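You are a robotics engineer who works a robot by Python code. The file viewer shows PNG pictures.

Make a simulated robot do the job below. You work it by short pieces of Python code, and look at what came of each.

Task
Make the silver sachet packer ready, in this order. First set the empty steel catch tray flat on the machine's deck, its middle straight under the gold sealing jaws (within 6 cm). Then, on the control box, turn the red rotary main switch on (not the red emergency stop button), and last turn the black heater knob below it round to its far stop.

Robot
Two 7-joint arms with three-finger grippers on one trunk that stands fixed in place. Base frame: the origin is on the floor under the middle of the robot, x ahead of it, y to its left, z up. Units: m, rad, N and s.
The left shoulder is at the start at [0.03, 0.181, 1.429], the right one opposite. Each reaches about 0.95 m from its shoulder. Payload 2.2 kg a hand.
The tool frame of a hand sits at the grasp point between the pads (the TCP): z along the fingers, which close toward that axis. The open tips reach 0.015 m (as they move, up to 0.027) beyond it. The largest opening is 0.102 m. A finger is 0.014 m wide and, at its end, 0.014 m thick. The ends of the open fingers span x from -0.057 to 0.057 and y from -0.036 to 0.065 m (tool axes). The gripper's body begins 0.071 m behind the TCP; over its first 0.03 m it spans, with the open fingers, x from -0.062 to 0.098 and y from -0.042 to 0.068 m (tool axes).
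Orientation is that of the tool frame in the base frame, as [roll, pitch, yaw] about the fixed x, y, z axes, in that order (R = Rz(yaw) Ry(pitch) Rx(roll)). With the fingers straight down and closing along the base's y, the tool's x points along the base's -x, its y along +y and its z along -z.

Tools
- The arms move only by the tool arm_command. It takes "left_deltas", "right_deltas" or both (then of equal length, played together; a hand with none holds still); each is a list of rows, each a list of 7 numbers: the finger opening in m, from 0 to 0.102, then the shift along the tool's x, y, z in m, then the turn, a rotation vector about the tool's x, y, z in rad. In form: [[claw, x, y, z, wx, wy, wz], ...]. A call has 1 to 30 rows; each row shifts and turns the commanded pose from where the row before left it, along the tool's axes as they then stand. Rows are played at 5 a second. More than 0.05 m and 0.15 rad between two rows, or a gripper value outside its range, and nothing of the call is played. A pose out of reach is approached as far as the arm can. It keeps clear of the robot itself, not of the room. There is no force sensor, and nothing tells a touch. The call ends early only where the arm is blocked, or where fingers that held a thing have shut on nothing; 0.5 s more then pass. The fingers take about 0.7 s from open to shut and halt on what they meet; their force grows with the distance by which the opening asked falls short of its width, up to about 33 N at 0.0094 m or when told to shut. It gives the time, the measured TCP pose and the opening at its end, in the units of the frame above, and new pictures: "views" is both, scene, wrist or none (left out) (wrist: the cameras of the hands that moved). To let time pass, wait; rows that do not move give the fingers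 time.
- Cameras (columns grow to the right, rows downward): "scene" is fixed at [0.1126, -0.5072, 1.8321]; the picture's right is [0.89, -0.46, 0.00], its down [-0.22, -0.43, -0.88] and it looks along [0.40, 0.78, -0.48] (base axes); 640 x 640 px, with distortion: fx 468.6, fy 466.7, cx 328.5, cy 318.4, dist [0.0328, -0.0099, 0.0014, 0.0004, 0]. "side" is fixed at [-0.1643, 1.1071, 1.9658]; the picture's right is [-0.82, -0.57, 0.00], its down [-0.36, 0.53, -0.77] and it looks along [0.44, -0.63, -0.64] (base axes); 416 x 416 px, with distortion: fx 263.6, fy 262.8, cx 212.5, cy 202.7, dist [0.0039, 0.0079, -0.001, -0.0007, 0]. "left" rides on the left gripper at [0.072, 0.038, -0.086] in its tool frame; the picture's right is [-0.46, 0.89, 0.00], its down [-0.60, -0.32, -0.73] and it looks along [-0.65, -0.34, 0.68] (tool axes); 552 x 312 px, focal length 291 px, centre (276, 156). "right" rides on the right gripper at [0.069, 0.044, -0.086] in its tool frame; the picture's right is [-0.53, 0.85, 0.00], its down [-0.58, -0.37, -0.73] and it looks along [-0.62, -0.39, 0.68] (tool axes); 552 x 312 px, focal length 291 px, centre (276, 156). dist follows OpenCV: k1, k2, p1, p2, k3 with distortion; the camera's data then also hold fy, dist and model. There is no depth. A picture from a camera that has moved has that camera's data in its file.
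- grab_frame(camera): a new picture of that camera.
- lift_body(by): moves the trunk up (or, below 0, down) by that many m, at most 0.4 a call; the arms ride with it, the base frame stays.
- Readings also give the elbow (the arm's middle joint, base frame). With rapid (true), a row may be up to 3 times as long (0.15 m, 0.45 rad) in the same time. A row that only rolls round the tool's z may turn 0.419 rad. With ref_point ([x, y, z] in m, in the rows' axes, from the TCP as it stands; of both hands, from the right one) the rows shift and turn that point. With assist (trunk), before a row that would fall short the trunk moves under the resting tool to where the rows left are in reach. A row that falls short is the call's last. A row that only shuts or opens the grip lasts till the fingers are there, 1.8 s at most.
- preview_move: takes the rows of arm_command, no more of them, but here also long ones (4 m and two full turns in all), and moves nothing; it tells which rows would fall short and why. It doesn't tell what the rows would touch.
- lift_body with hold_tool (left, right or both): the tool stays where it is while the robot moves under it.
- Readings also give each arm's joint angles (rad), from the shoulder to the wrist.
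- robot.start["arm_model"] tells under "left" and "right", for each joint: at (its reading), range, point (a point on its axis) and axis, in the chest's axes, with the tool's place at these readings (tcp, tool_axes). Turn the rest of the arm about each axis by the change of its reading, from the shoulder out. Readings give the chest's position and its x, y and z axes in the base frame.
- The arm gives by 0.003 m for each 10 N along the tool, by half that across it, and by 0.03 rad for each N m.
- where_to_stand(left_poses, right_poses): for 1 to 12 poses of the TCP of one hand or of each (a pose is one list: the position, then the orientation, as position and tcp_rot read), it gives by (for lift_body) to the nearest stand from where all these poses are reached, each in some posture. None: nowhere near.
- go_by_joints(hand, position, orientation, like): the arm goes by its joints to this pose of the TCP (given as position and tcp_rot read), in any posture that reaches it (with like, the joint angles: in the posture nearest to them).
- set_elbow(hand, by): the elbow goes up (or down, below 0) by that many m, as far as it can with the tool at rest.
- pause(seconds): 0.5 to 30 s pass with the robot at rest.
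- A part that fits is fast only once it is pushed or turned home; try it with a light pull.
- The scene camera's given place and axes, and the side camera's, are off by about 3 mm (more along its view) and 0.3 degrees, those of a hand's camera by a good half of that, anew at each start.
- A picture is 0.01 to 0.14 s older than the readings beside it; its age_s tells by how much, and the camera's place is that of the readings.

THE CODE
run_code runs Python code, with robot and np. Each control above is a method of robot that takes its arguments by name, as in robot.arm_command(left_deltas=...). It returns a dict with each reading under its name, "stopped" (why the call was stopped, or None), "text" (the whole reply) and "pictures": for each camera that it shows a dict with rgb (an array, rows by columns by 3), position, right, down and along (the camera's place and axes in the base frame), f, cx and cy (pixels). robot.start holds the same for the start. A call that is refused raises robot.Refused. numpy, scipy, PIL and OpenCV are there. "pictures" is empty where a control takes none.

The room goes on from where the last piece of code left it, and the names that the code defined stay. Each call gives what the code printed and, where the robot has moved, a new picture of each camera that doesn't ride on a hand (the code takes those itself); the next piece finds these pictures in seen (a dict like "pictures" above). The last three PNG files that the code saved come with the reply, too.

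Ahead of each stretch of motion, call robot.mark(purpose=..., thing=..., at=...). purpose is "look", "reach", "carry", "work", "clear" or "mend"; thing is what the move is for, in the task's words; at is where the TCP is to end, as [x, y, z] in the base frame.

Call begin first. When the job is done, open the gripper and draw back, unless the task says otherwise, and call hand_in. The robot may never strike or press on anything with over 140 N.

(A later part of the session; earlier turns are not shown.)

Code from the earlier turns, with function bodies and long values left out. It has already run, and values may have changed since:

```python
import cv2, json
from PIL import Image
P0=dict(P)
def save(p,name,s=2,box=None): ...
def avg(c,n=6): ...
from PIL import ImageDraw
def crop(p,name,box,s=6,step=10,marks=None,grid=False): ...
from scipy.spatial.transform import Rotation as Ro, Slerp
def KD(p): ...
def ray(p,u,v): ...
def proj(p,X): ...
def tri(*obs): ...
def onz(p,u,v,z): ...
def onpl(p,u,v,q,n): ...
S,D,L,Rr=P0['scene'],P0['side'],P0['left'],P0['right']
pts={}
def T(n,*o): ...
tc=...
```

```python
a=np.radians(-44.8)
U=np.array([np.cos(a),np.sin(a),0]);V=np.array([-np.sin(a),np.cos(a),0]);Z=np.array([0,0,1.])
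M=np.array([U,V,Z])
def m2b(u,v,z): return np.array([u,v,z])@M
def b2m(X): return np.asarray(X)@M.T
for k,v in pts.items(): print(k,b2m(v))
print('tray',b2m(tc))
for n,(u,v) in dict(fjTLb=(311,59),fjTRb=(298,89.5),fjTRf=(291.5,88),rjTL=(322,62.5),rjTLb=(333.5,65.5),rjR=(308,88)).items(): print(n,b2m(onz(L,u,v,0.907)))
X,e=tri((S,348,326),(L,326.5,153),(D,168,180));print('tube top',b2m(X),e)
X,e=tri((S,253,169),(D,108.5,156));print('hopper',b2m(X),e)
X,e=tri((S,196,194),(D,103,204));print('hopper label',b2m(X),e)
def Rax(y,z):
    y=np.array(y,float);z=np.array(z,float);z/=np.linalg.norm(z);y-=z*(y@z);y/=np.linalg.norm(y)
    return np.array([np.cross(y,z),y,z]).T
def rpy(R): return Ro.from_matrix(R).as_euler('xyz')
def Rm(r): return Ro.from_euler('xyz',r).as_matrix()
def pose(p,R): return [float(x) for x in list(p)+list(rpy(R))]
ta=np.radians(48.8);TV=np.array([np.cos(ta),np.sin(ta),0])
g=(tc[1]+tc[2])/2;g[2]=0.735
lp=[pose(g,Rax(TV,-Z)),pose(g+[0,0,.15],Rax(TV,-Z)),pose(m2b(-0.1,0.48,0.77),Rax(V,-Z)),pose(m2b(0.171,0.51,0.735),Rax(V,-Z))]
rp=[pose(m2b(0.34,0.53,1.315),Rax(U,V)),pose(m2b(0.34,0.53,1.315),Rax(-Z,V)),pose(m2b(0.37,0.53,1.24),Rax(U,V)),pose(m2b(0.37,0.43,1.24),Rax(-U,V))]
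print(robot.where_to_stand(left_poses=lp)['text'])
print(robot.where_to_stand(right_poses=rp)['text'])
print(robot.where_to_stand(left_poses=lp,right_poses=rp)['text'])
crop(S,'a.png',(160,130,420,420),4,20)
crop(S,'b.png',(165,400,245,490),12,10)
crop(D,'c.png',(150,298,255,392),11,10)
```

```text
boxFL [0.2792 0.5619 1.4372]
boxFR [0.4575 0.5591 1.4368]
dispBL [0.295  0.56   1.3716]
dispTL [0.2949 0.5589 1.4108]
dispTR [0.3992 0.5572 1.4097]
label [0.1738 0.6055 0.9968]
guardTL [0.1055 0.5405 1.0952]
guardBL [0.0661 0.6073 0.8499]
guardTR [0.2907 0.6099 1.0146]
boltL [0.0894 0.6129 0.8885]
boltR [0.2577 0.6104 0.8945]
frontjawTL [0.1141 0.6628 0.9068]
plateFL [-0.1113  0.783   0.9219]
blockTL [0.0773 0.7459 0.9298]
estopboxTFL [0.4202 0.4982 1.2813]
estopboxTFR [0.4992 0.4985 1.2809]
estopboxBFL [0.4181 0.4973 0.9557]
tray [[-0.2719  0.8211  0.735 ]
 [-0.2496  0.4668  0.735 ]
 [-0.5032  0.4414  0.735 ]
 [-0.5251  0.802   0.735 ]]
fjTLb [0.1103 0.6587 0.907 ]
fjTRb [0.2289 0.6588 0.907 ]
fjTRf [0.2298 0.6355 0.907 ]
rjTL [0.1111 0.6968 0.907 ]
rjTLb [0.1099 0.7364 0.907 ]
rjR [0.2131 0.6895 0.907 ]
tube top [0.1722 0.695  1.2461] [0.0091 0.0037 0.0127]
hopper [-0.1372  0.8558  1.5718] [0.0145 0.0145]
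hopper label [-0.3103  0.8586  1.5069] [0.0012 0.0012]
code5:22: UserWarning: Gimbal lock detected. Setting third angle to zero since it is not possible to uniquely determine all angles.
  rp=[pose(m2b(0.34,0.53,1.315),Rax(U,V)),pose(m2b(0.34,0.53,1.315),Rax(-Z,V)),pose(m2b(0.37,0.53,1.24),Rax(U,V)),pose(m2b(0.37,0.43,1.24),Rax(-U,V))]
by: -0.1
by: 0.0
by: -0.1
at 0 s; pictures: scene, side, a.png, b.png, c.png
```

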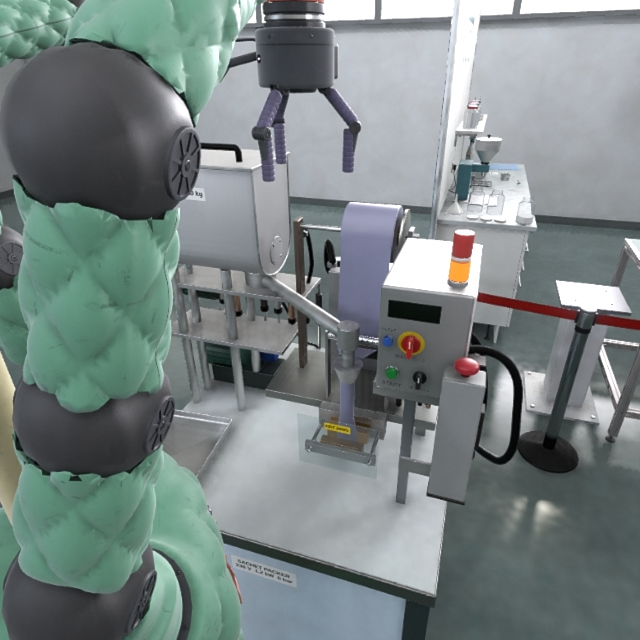

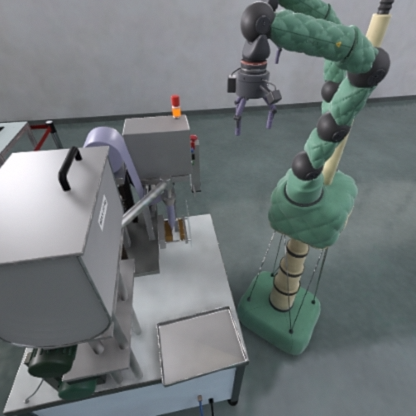

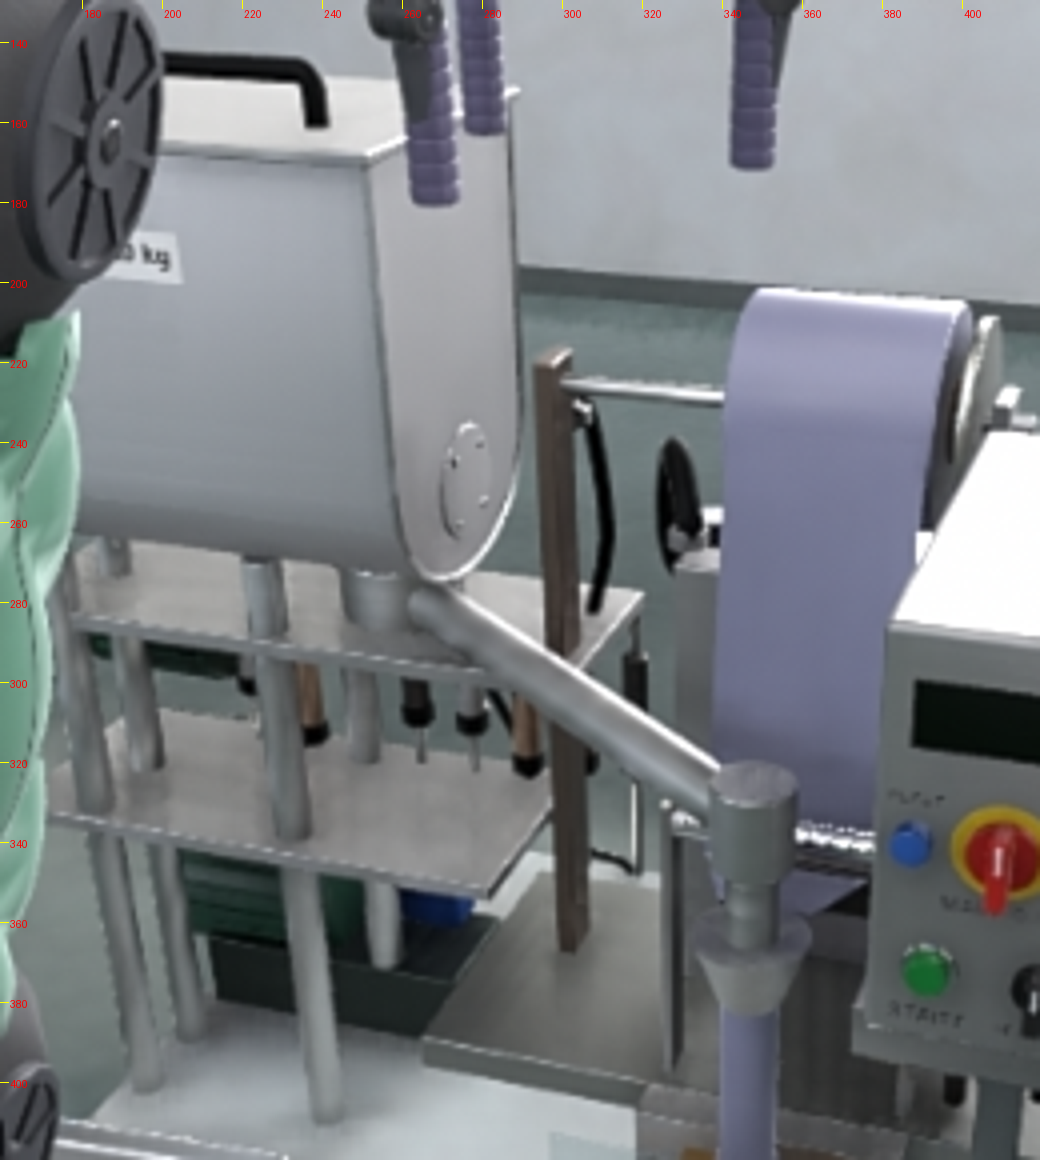

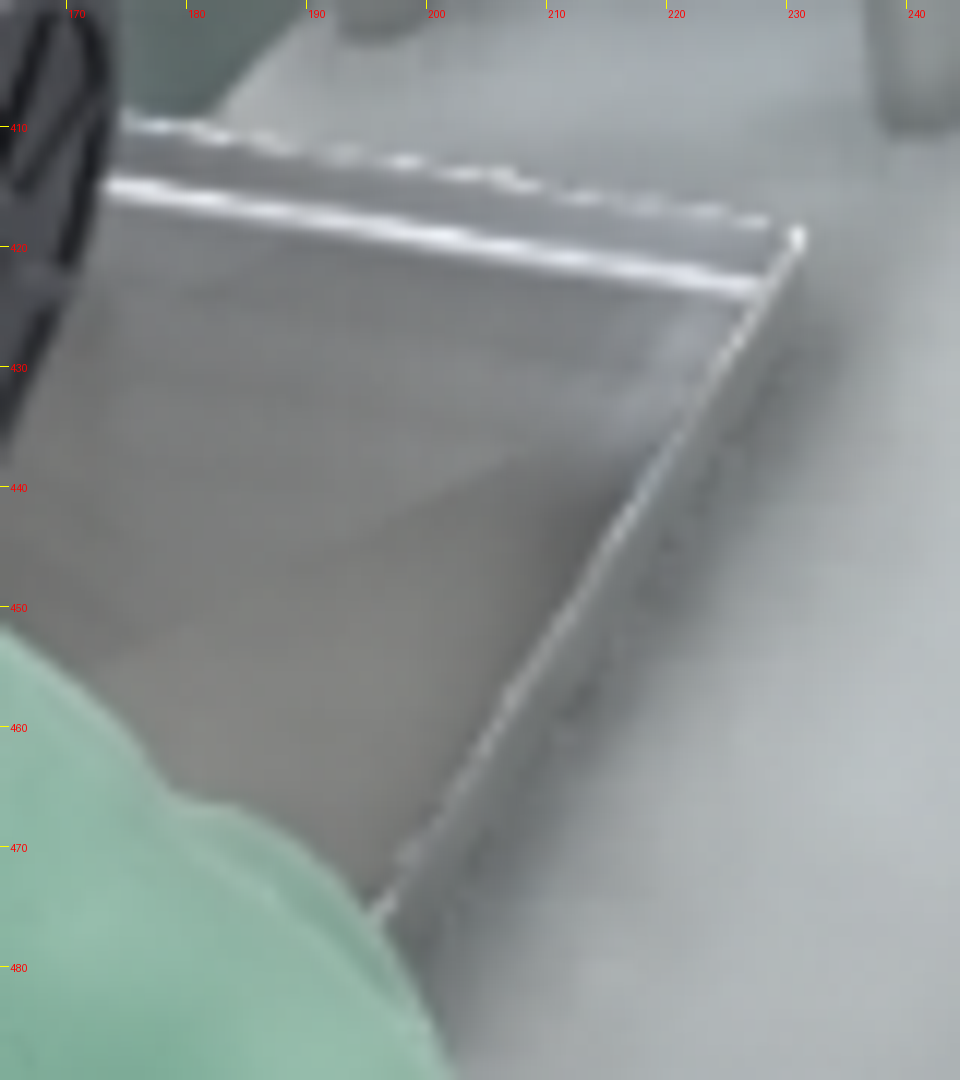

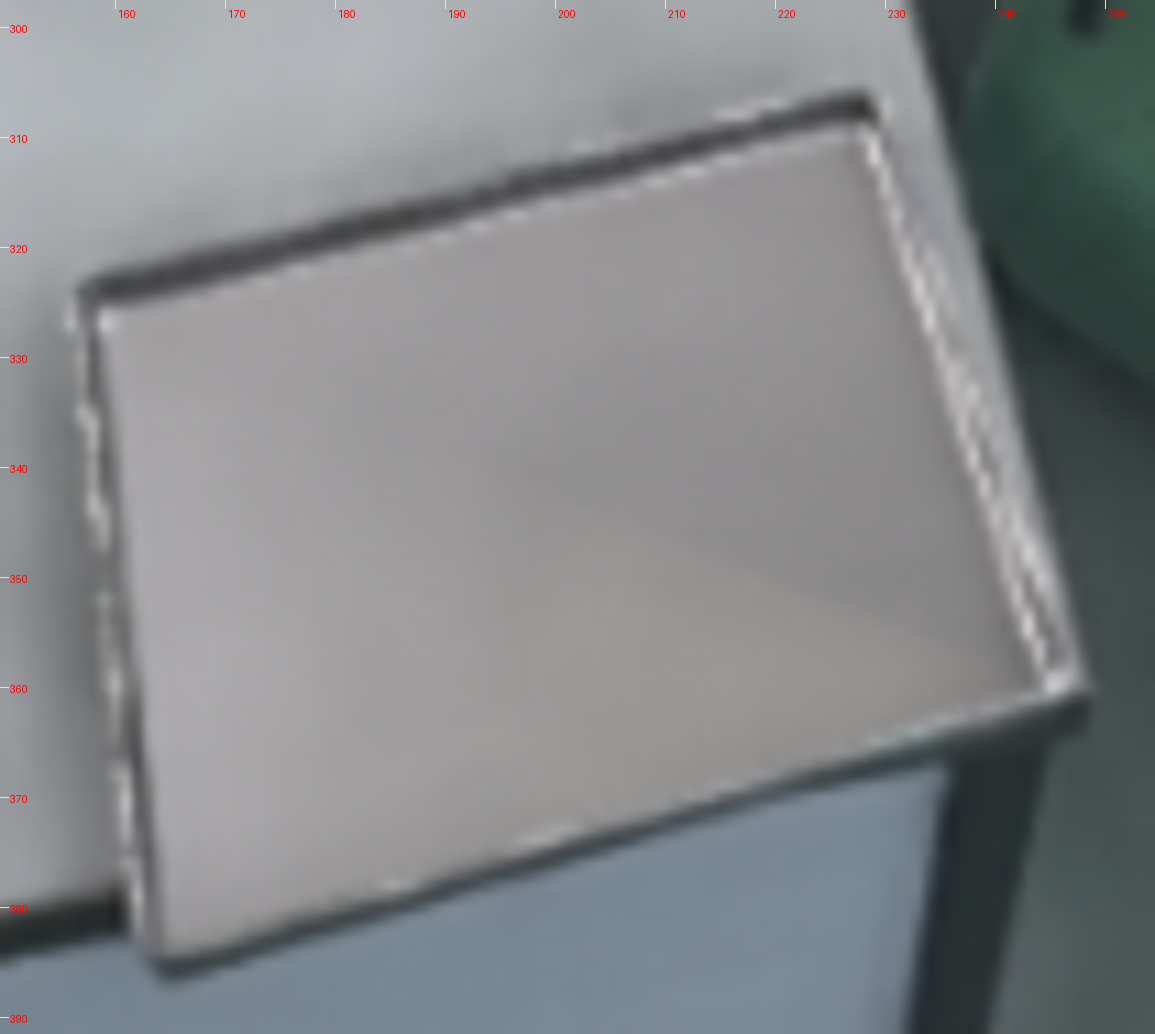

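```python
import warnings; warnings.filterwarnings('ignore')
from scipy.optimize import least_squares
AM=robot.start['arm_model']
st=dict(robot.start)
def fk(h,q,dz=0.,chest=None):
    m=AM[h];R=np.eye(3);t=np.zeros(3);ps=[]
    for i in range(7):
        p=np.array(m['point'][i]);ax=np.array(m['axis'][i]);ax/=np.linalg.norm(ax)
        ps.append(R@p+t)
        Ri=Ro.from_rotvec(ax*(q[i]-m['at'][i])).as_matrix()
        t=t+R@(p-Ri@p);R=R@Ri
    c=np.array(robot.start['chest position'])+[0,0,dz];C=np.array(robot.start['chest axes']).T
    return C@(R@np.array(m['tcp'])+t)+c, C@R@np.array(m['tool_axes']).T, np.array(ps)@C.T+c
print(fk('left',st['left_joint angles'])[:2])
def ik(h,p,R,q0,dz=0.,w=0.01):
    lo,hi=np.array(AM[h]['range']).T
    q0=np.clip(q0,lo+.031,hi-.031)
    def f(q):
        a,B,_=fk(h,q,dz);return np.r_[a-p,0.3*Ro.from_matrix(B@R.T).as_rotvec(),w*(q-q0)]
    s=least_squares(f,q0,bounds=(lo+.03,hi-.03));return s.x,np.linalg.norm(s.fun[:6])
def cur(h): return np.array(st[h+'_position']),Rm(st[h+'_tcp_rot'])
for dz in (-0.15,-0.25,-0.35):
    print('dz',dz)
    q=np.array(st['left_joint angles']);p0,R0=cur('left');p0=p0+[0,0,dz]
    for p1,R1 in [(g+[0,0,.15],Rax(TV,-Z)),(g,Rax(TV,-Z)),(m2b(-0.1,0.47,0.77),Rax(V,-Z)),(m2b(0.171,0.50,0.735),Rax(V,-Z))]:
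        sl=Slerp([0,1],Ro.from_matrix([R0,R1]));em=0
        for s in np.linspace(0,1,12)[1:]:
            q,e=ik('left',p0+(p1-p0)*s,sl(s).as_matrix(),q,dz);em=max(em,e)
        print(q,round(em,4),'elbow',b2m(fk('left',q,dz)[2][3]))
        p0,R0=p1,R1
```

```text
(array([0.1545, 0.4689, 1.672 ]), array([[-1.    , -0.0003, -0.0011],
       [-0.0003,  1.    , -0.0009],
       [ 0.0011, -0.0009, -1.    ]]))
dz -0.15
[ 1.5206  0.3753  0.4875  1.7647 -0.1101  0.1655 -2.134 ] 0.0003 elbow [-0.3174  0.3805  1.4482]
[ 1.5267  0.7466  0.5789  1.4076 -0.2454  0.0608 -2.0034] 0.0002 elbow [-0.3411  0.4075  1.3062]
[ 0.9275  0.1392  1.6281  0.9403 -0.949   0.2553 -0.8058] 0.0015 elbow [-0.1535  0.3708  1.3273]
[ 0.3429  0.7585  1.3487  0.5326 -0.7443  0.4969 -0.4645] 0.0002 elbow [0.0132 0.3921 1.2539]
dz -0.25
[ 1.5166  0.1372  0.4249  1.8995 -0.0589  0.3311 -2.1831] 0.0003 elbow [-0.2818  0.34    1.428 ]
[ 1.5233  0.4924  0.5285  1.6594 -0.1426  0.113  -2.1035] 0.0001 elbow [-0.3293  0.3938  1.3026]
[ 0.8694 -0.206   1.5379  1.2982 -0.7618  0.326  -0.9471] 0.0012 elbow [-0.1588  0.3439  1.3171]
[ 0.2725  0.3826  1.463   0.7217 -0.6518  0.5756 -0.5018] 0.0001 elbow [-0.0052  0.3771  1.2369]
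dz -0.35
[ 1.5117 -0.0566  0.3245  1.9724 -0.0393  0.5523 -2.2007] 0.0003 elbow [-0.2387  0.2909  1.3878]
[ 1.5192  0.2491  0.4665  1.8358 -0.0739  0.2413 -2.1697] 0.0 elbow [-0.3009  0.3616  1.29  ]
[ 0.8022 -0.2398  1.0754  1.7687 -0.7238  0.3677 -0.9257] 0.0006 elbow [-0.1709  0.3345  1.3107]
[ 0.1993  0.2335  1.136   1.2075 -0.6466  0.5919 -0.4341] 0.0001 elbow [-0.0172  0.3875  1.2333]
at 0 s; pictures: none, as the robot has not moved
```

```python
for dz in (-0.15,-0.25):
  for sg in (-1,1):
    print('dz',dz,sg)
    q=np.array(st['right_joint angles']);p0,R0=cur('right');p0=p0+[0,0,dz]
    for p1,R1 in [(m2b(0.34,0.42,1.315),Rax(sg*U,V)),(m2b(0.34,0.52,1.315),Rax(sg*U,V)),(m2b(0.34,0.52,1.315),Rax(-sg*Z,V)),(m2b(0.37,0.52,1.24),Rax(sg*U,V))]:
        sl=Slerp([0,1],Ro.from_matrix([R0,R1]));em=0
        for s in np.linspace(0,1,12)[1:]:
            q,e=ik('right',p0+(p1-p0)*s,sl(s).as_matrix(),q,dz);em=max(em,e)
        print(q,round(em,4),'elbow',b2m(fk('right',q,dz)[2][3]))
from scipy.interpolate import PchipInterpolator
GW={'left':0.1,'right':0.1}
def rows_from(p0,R0,traj):
    rows=[];p,R=p0,R0
    for w,p1,R1 in traj:
        rows.append([float(w)]+[float(x) for x in R.T@(p1-p)]+[float(x) for x in Ro.from_matrix(R.T@R1).as_rotvec()]);p,R=p1,R1
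    return rows
def plan(h,wps,vmax=0.045,wmax=0.13,start=None,nmin=2):
    """wps: list of (p,R,width); smooth path with ease in/out"""
    p0,R0=start if start is not None else cur(h)
    ps=np.array([p0]+[w[0] for w in wps]);Rs=[R0]+[w[1] for w in wps];ws=[GW[h]]+[w[2] for w in wps]
    d=[max(np.linalg.norm(ps[i+1]-ps[i])/vmax,np.linalg.norm(Ro.from_matrix(Rs[i].T@Rs[i+1]).as_rotvec())/wmax,1e-3) for i in range(len(wps))]
    s=np.r_[0,np.cumsum(d)]
    fp=PchipInterpolator(s,ps);fr=Slerp(s,Ro.from_matrix(Rs))
    n=max(nmin,int(np.ceil(s[-1])))
    while True:
        sp=np.minimum(1,np.minimum(np.arange(n)+.7,n-np.arange(n)-.3)/2.2)
        ss=np.minimum(np.cumsum(sp)/sp.sum()*s[-1],s[-1])
        rows=rows_from(p0,R0,[(np.interp(x,s,ws),fp(x),fr(x).as_matrix()) for x in ss])
        A=np.array(rows)
        if np.linalg.norm(A[:,1:4],axis=1).max()<=min(0.0495,vmax*1.1) and np.linalg.norm(A[:,4:],axis=1).max()<=min(0.148,wmax*1.1): return rows
        n+=1
def upd(r):
    for k,v in r.items():
        if k not in('pictures','text'): st[k]=v
def rep(h):
    p,R=cur(h);print('t',st['time_s'],h,'pos',p,'uvz',b2m(p),'rpy',st[h+'_tcp_rot'],'w',st[h+'_grip_width'],'q',st[h+'_joint angles'],'elbow',b2m(st[h+'_elbow']),'chest',st['chest position'],'stopped',st['stopped'])
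def run(h,rows,views='wrist'):
    for i in range(0,len(rows),30):
        kw={h+'_deltas':rows[i:i+30]}
        if i+30>=len(rows) and views: kw['views']=views
        r=robot.arm_command(**kw);upd(r)
        if r['stopped']: print(r['text']);break
    GW[h]=rows[-1][0];rep(h);return r
def prev(h,rows): print(robot.preview_move(**{h+'_deltas':rows})['text'])
```

```text
dz -0.15 -1
[-0.2436 -0.5838  1.6281  1.2816 -0.8714 -0.6726  0.3608] 0.0026 elbow [ 0.2437 -0.094   1.4887]
[-0.3518 -0.1401  1.4707  0.9954 -0.7231 -0.6165  0.2683] 0.0019 elbow [ 0.2688 -0.0069  1.4788]
[-0.3502 -0.211   1.6281  0.8403  2.3411  0.5676 -1.2119] 0.0022 elbow [ 0.2587 -0.0141  1.4595]
[-0.2402  0.0589  1.4343  0.9598  2.3735  0.7614 -2.9206] 0.0024 elbow [0.2962 0.0226 1.448 ]
dz -0.15 1
[-0.2426  0.2009  0.4523  2.0723  2.5238  0.9716 -0.0075] 0.0006 elbow [ 0.3207 -0.0289  1.5833]
[-0.3506  0.1847  0.8524  1.4992  2.5662  0.7855  0.0738] 0.0014 elbow [0.3039 0.0246 1.5349]
[-0.5698 -0.2781  1.6281  0.8361 -2.8323  0.2881  0.9716] 0.0929 elbow [ 0.228  -0.0185  1.4767]
[-0.2389 -0.0203  1.6281  0.7628  2.3033  0.705   0.3127] 0.0016 elbow [0.2813 0.0118 1.4264]
dz -0.25 -1
[-0.3351 -0.2242  0.8052  1.7701 -0.7244 -0.6432  0.2555] 0.0026 elbow [ 0.2689 -0.102   1.4874]
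[-0.4224 -0.1066  1.0975  1.231  -0.723  -0.5028  0.322 ] 0.0018 elbow [ 0.2713 -0.025   1.4415]
[-0.4199 -0.3415  1.6281  0.7235  2.0367  0.3714 -0.8329] 0.0023 elbow [ 0.2448 -0.0368  1.3767]
[-0.3128  0.0042  1.1352  1.2122  2.3867  0.6544 -2.8675] 0.0023 elbow [0.2938 0.0005 1.4147]
dz -0.25 1
[-0.3333  0.0697  0.3114  2.0773  2.4951  0.7275  0.152 ] 0.0007 elbow [ 0.2872 -0.0868  1.5167]
[-0.4208  0.0987  0.7037  1.53    2.5248  0.5908  0.1955] 0.0016 elbow [ 0.2875 -0.0128  1.4747]
[-0.5749 -0.3705  1.6281  0.6915 -2.8323  0.0604  0.9601] 0.0681 elbow [ 0.2261 -0.0381  1.385 ]
[-0.3111 -0.216   1.6281  0.7457  2.1576  0.5293  0.5462] 0.0019 elbow [ 0.2635 -0.0175  1.3582]
at 0 s; pictures: none, as the robot has not moved
```

```python
Rg=Rax(TV,-Z)
robot.mark(purpose='reach',thing='steel catch tray',at=[float(g[0]),float(g[1]),0.733])
upd(robot.lift_body(by=-0.25));rep('left');rep('right')
rows=plan('left',[(np.array([g[0],g[1],0.90]),Rg,0.05)])
print(len(rows));prev('left',rows)
```

```text
t 3.7 left pos [0.1546 0.471  1.4213] uvz [-0.2222  0.4431  1.4213] rpy [-3.14, -0.002, -3.141] w 0.1004 q [0.719, -0.365, -0.168, 1.642, -0.267, 1.787, -0.808] elbow [-0.2055  0.1107  1.5425] chest [0.0012, 0.0012, 1.1776] stopped None
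t 3.7 right pos [0.3429 0.0239 1.4835] uvz [0.2265 0.2586 1.4835] rpy [-3.14, -0.001, 3.141] w 0.0998 q [-0.878, 0.407, -0.202, 1.227, -0.241, 1.974, 0.812] elbow [ 0.2241 -0.0503  1.543 ] chest [0.0012, 0.0012, 1.1776] stopped None
13
every row is in reach
at 4 s; pictures: scene, side
```

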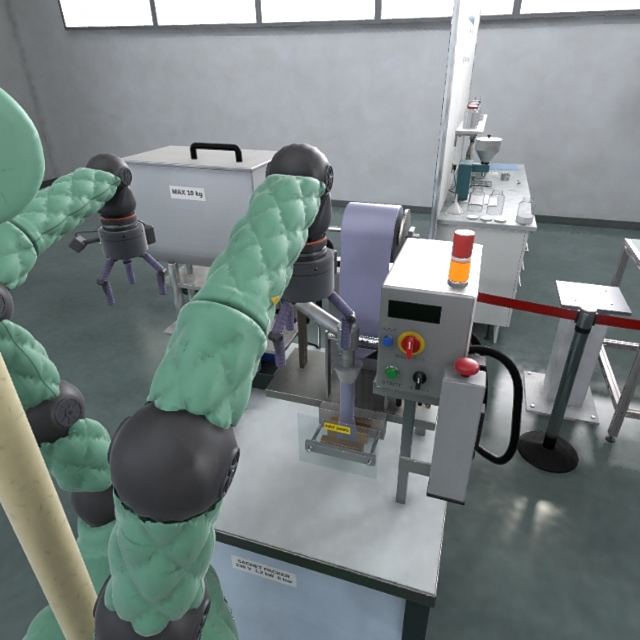

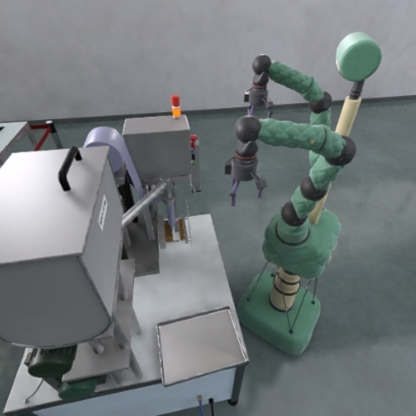

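```python
L1=avg('left',4);R1=avg('right',4)
r=run('left',rows,None)
L2=avg('left',4)
save(L1,'a.png');save(R1,'b.png');crop(L2,'c.png',(0,0,552,312),2.5,20,marks=proj(L2,np.r_[tc[:2],[g]]))
```

```text
t 7.6 left pos [0.0557 0.5873 0.9013] uvz [-0.3743  0.456   0.9013] rpy [3.141, 0.002, 2.423] w 0.0492 q [1.51, 0.105, 0.394, 1.934, -0.049, 0.358, -2.187] elbow [-0.2765  0.3299  1.4418] chest [0.0014, 0.0015, 1.1768] stopped None
at 8 s; pictures: scene, side, a.png, b.png, c.png
```

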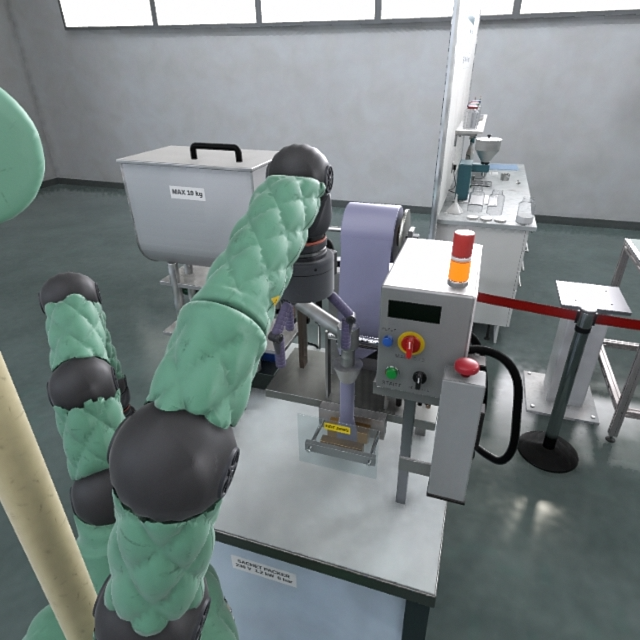

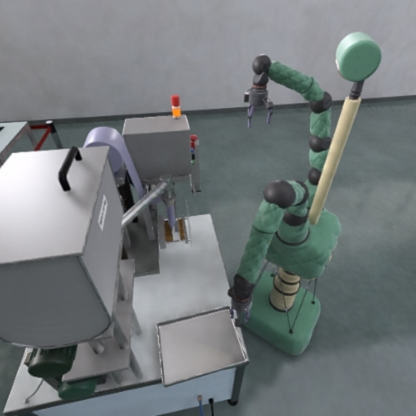

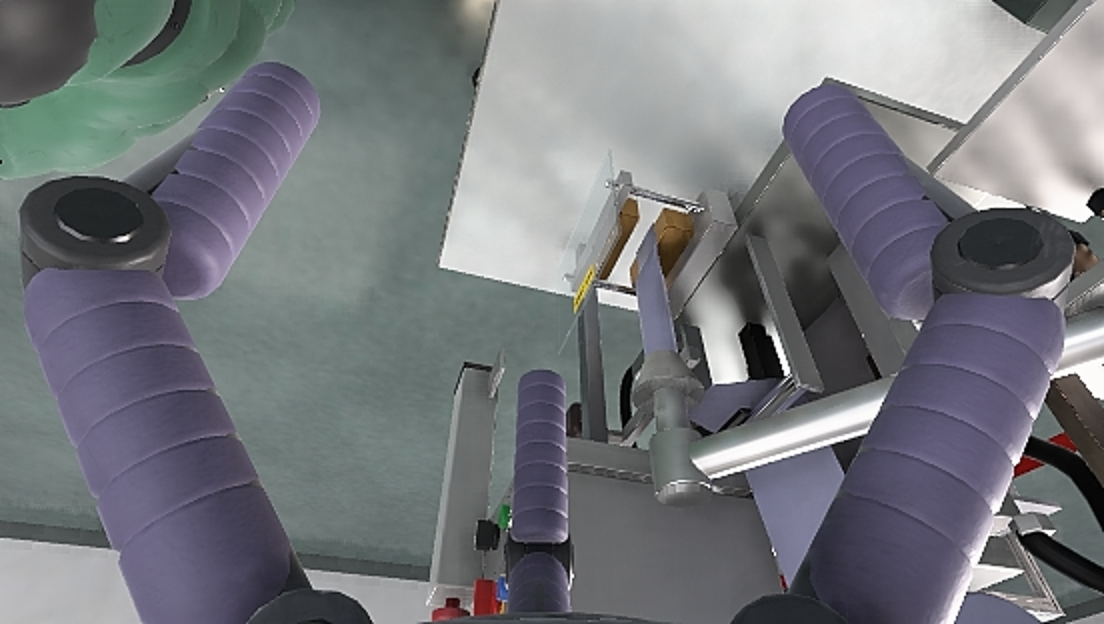

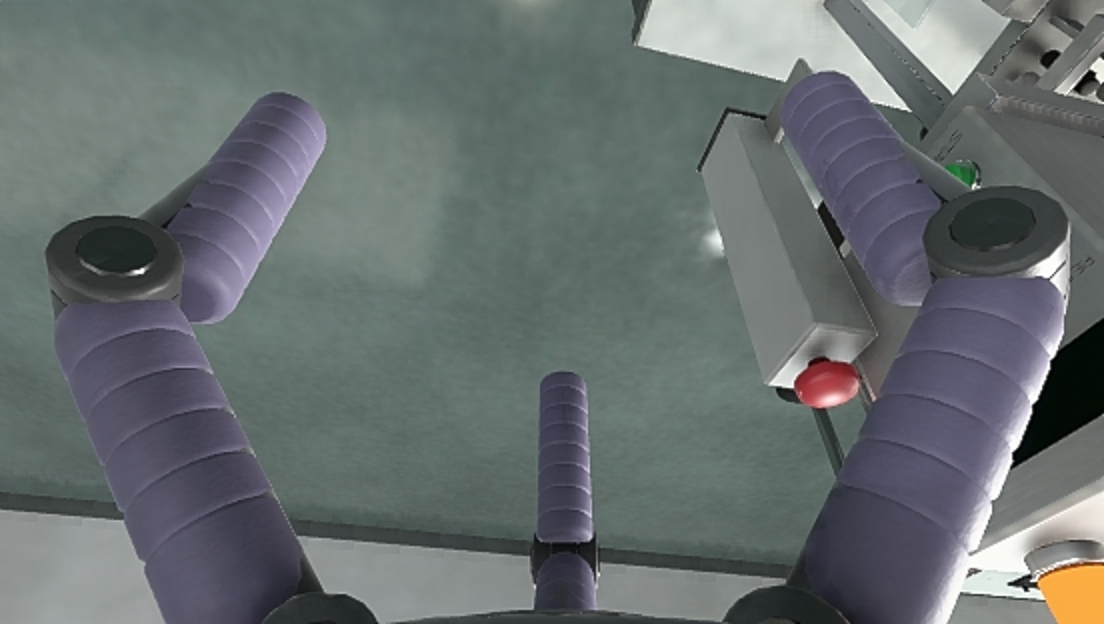

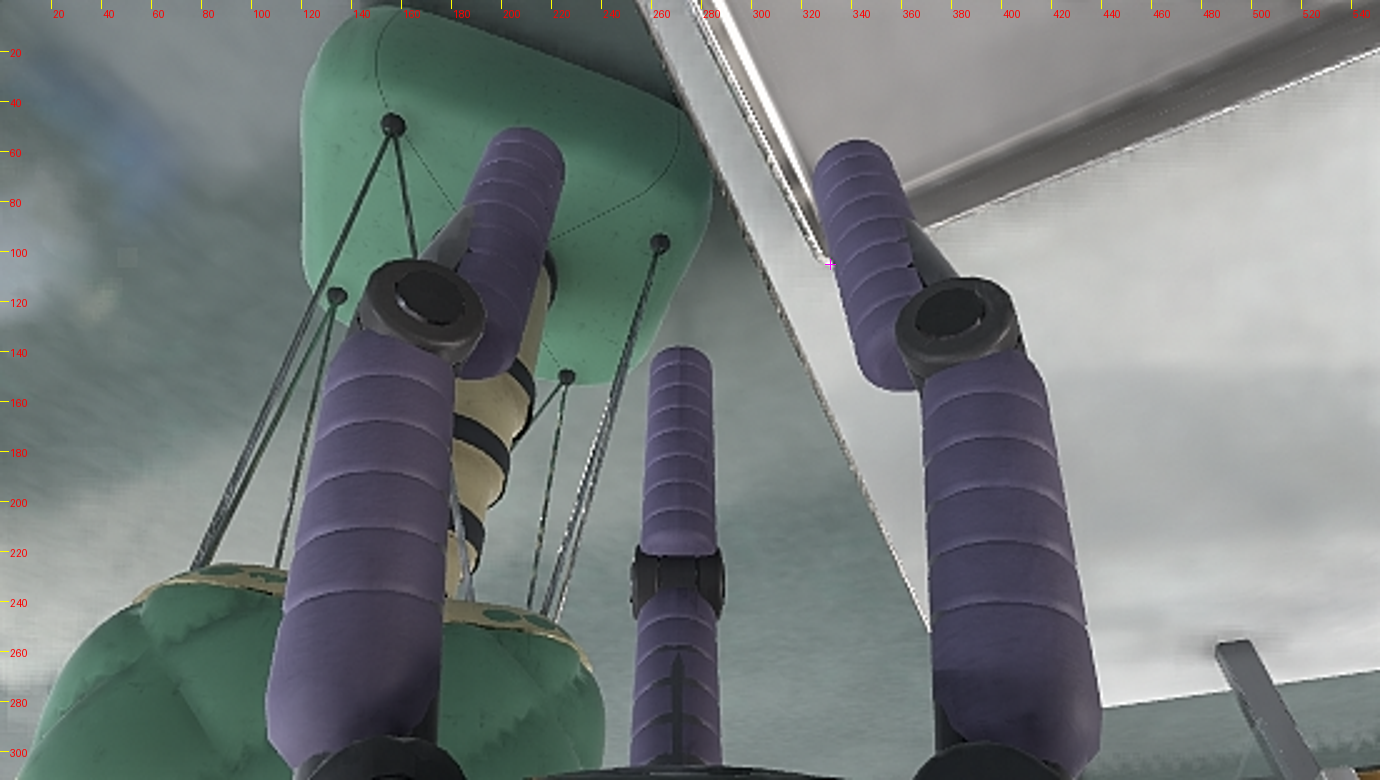

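```python
def totool(p,h):
    t,R=cur(h);q=dict(p)
    q['position']=R.T@(p['position']-t)
    for k in('right','down','along'):q[k]=R.T@p[k]
    return q
LT=totool(L2,'left');print({k:LT[k] for k in('position','right','down','along')})
def circ(c,r=0.007,n=16): return np.array([[c[0]+r*np.cos(t),c[1]+r*np.sin(t),c[2]] for t in np.linspace(0,2*np.pi,n,endpoint=False)])
def tips(w,z): return np.vstack([circ([(w/2+.007)*np.cos(t),(w/2+.007)*np.sin(t),z]) for t in np.radians([90,210,330])])
crop(L2,'a.png',(160,0,400,170),5,10,marks=proj(LT,tips(0.0492,0.026)))
crop(L1,'b.png',(200,60,380,190),7,10)
crop(L2,'c.png',(380,0,552,110),7,10)
print('deck FR',tri((S,435,595),(D,210,213.3),(L,227.3,93.7),(L1,220,133),(R1,318.5,22)))
print('deck FR',tri((L1,220,133),(R1,318.5,22)))
for z in (0.695,0.70,0.705):
    print(z,[b2m(onz(L2,u,v,z)) for u,v in [(255.5,0),(371.5,252),(440,282),(551,267),(485.5,257),(499,255)]])
    print('   L1',[b2m(onz(L1,u,v,z)) for u,v in [(220,133),(248.5,0)]],b2m(onz(R1,318.5,22,z)))
for z in (0.725,0.73,0.735):
    print(z,[b2m(onz(L2,u,v,z)) for u,v in [(277,0),(326,100),(371,91),(551,19)]])
```

```text
{'position': array([ 0.0723,  0.0387, -0.086 ]), 'right': array([-0.4668,  0.8844, -0.0016]), 'down': array([-0.603 , -0.3197, -0.7309]), 'along': array([-0.6469, -0.3401,  0.6825])}
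deck FR (array([ 0.639 , -0.0225,  0.7042]), array([0.0072, 0.0038, 0.0043, 0.0021, 0.004 ]))
deck FR (array([ 0.6359, -0.0187,  0.7066]), array([0.0005, 0.0005]))
0.695 [array([-0.3657,  0.4325,  0.695 ]), array([0.2224, 0.4291, 0.695 ]), array([0.4932, 0.5662, 0.695 ]), array([0.498 , 0.8249, 0.695 ]), array([0.3621, 0.6698, 0.695 ]), array([0.3629, 0.6979, 0.695 ])]
   L1 [array([0.4751, 0.4347, 0.695 ]), array([-0.0135,  0.4316,  0.695 ])] [0.4689 0.4379 0.695 ]
0.7 [array([-0.3671,  0.4335,  0.7   ]), array([0.2109, 0.4302, 0.7   ]), array([0.4771, 0.5649, 0.7   ]), array([0.4818, 0.8192, 0.7   ]), array([0.3482, 0.6668, 0.7   ]), array([0.349 , 0.6943, 0.7   ])]
   L1 [array([0.4704, 0.4346, 0.7   ]), array([-0.0152,  0.4315,  0.7   ])] [0.467  0.4368 0.7   ]
0.705 [array([-0.3686,  0.4345,  0.705 ]), array([0.1994, 0.4312, 0.705 ]), array([0.4609, 0.5636, 0.705 ]), array([0.4656, 0.8135, 0.705 ]), array([0.3343, 0.6637, 0.705 ]), array([0.3351, 0.6908, 0.705 ])]
   L1 [array([0.4656, 0.4345, 0.705 ]), array([-0.017 ,  0.4315,  0.705 ])] [0.4652 0.4357 0.705 ]
0.725 [array([-0.3668,  0.4549,  0.725 ]), array([-0.2515,  0.4622,  0.725 ]), array([-0.2429,  0.5095,  0.725 ]), array([-0.2534,  0.6687,  0.725 ])]
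0.73 [array([-0.3684,  0.4555,  0.73  ]), array([-0.2552,  0.4628,  0.73  ]), array([-0.2468,  0.5092,  0.73  ]), array([-0.2571,  0.6653,  0.73  ])]
0.735 [array([-0.37  ,  0.4562,  0.735 ]), array([-0.259 ,  0.4633,  0.735 ]), array([-0.2508,  0.5088,  0.735 ]), array([-0.2609,  0.6619,  0.735 ])]
at 8 s; pictures: a.png, b.png, c.png
```

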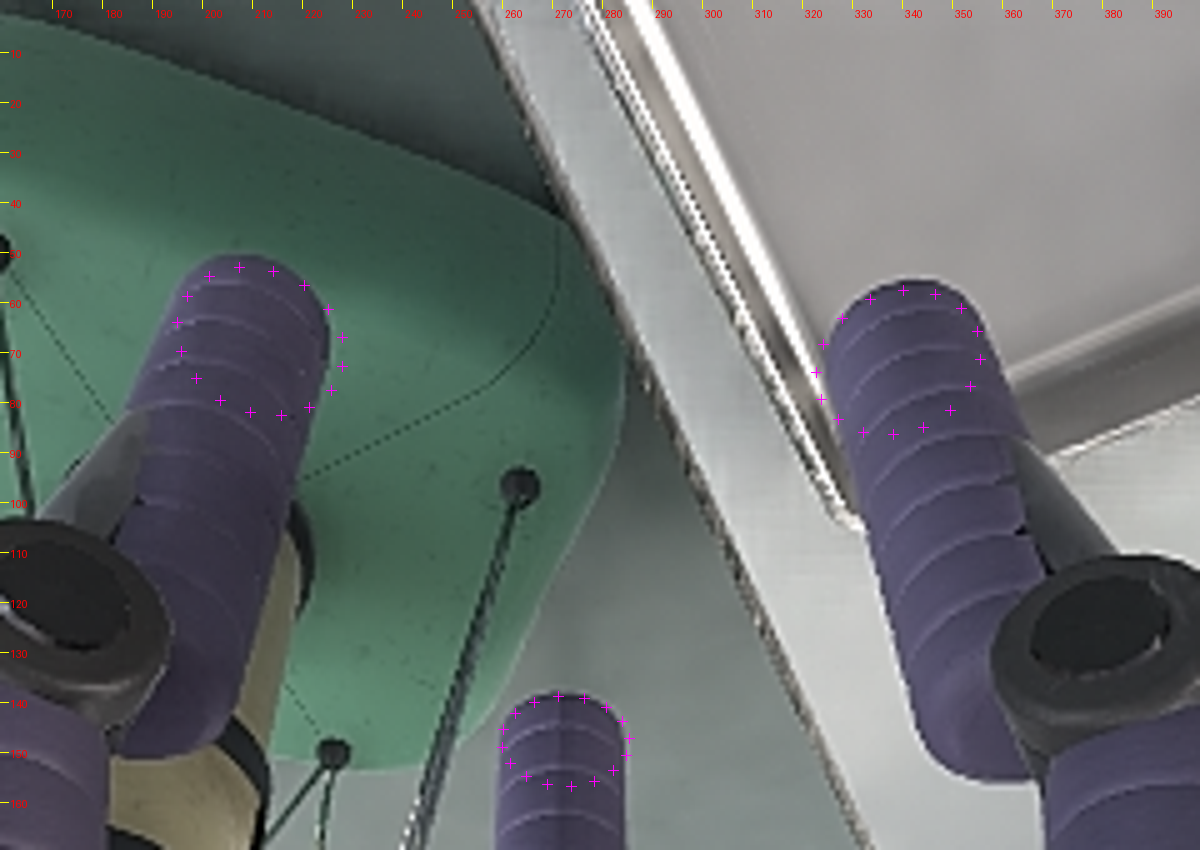

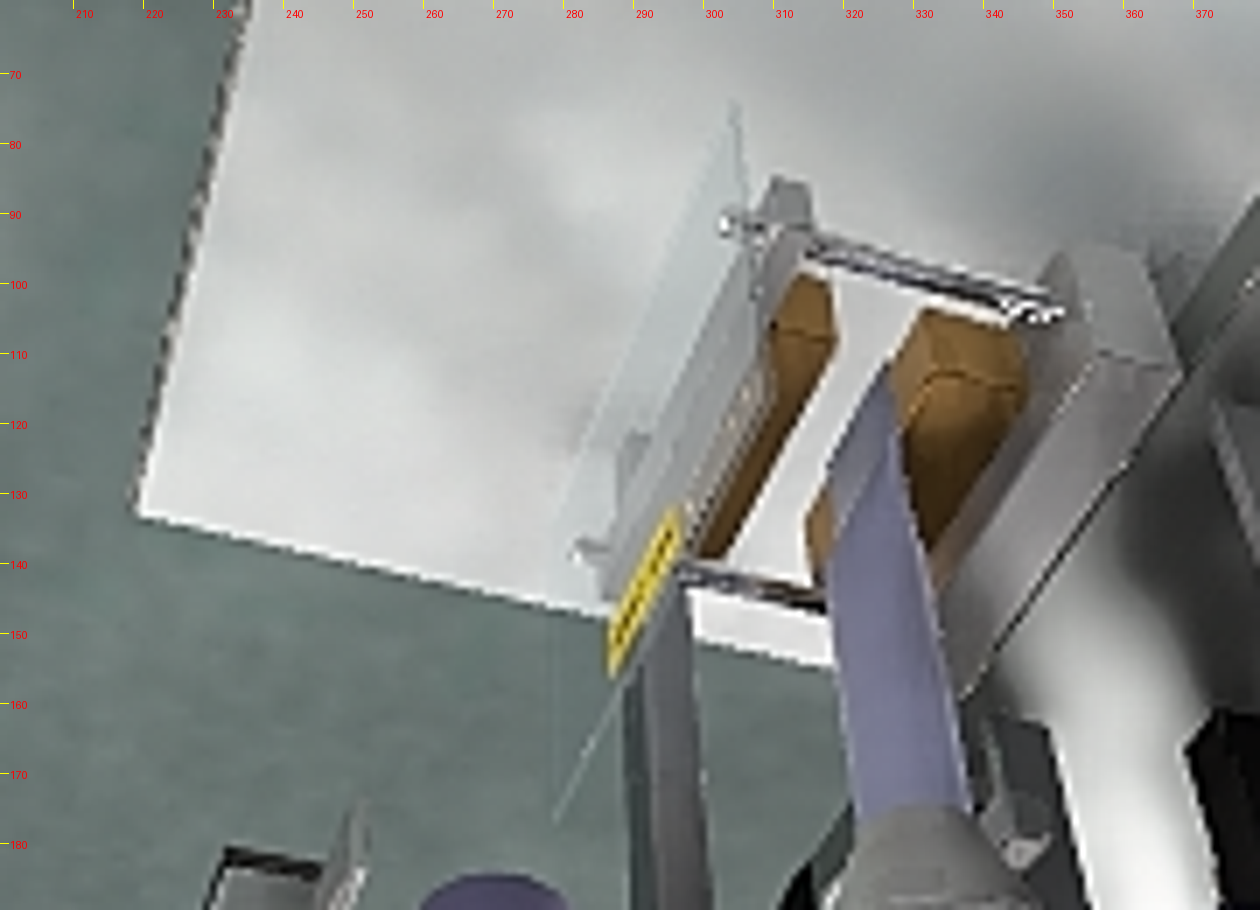

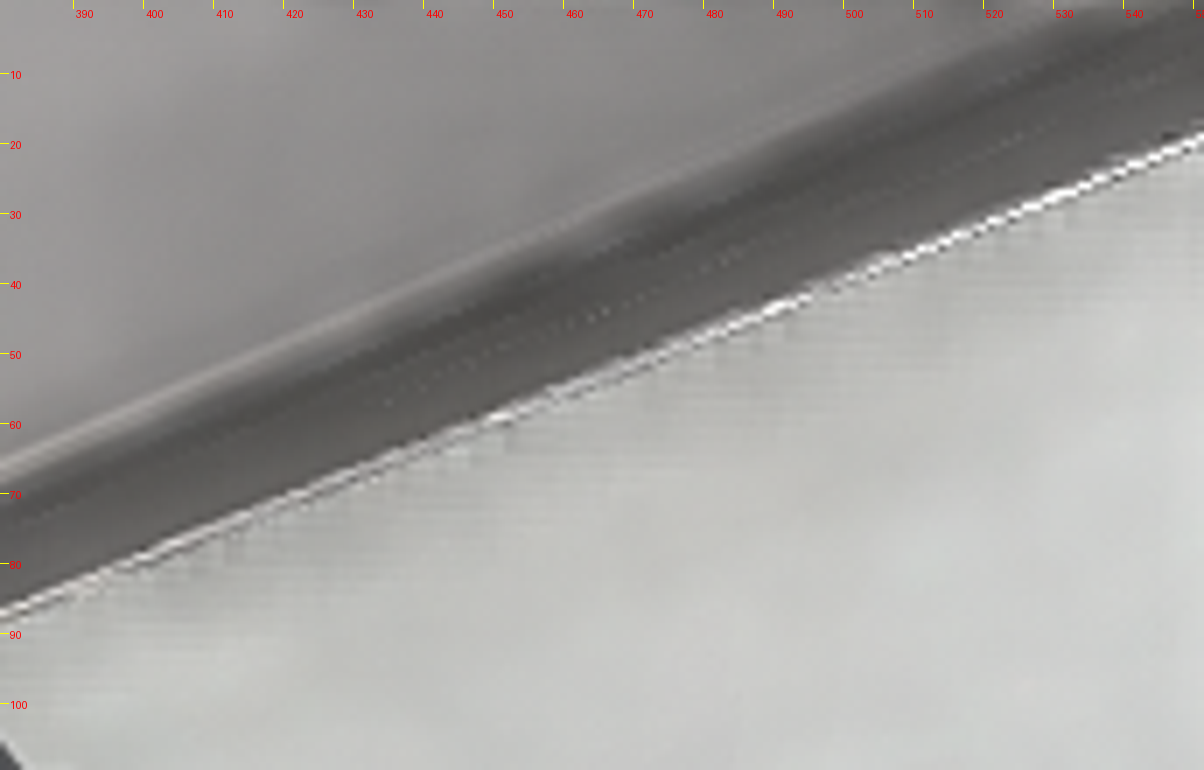

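```python
g=m2b(-0.375,0.4538,0.735)
rows=plan('left',[(np.array([g[0],g[1],0.775]),Rg,0.036)])
r=run('left',rows,None)
L3=avg('left',4)
mk=[onz(L2,u,v,0.73) for u,v in [(277,0),(326,100),(371,91),(551,19)]]+[onz(L2,u,v,0.704) for u,v in [(255.5,0),(371.5,252),(440,282),(551,267),(485.5,257),(499,255)]]
crop(L3,'a.png',(0,0,552,312),2.5,20,marks=proj(L3,mk))
crop(L3,'b.png',(180,0,400,240),5,10)
crop(L3,'c.png',(400,120,552,240),8,10)
```

```text
t 8.9 left pos [0.0535 0.5848 0.7772] uvz [-0.3741  0.4527  0.7772] rpy [-3.14, 0.002, 2.421] w 0.0354 q [1.522, 0.389, 0.496, 1.759, -0.101, 0.148, -2.143] elbow [-0.3178  0.3796  1.3429] chest [0.0014, 0.0016, 1.1768] stopped None
at 9 s; pictures: scene, side, a.png, b.png, c.png
```

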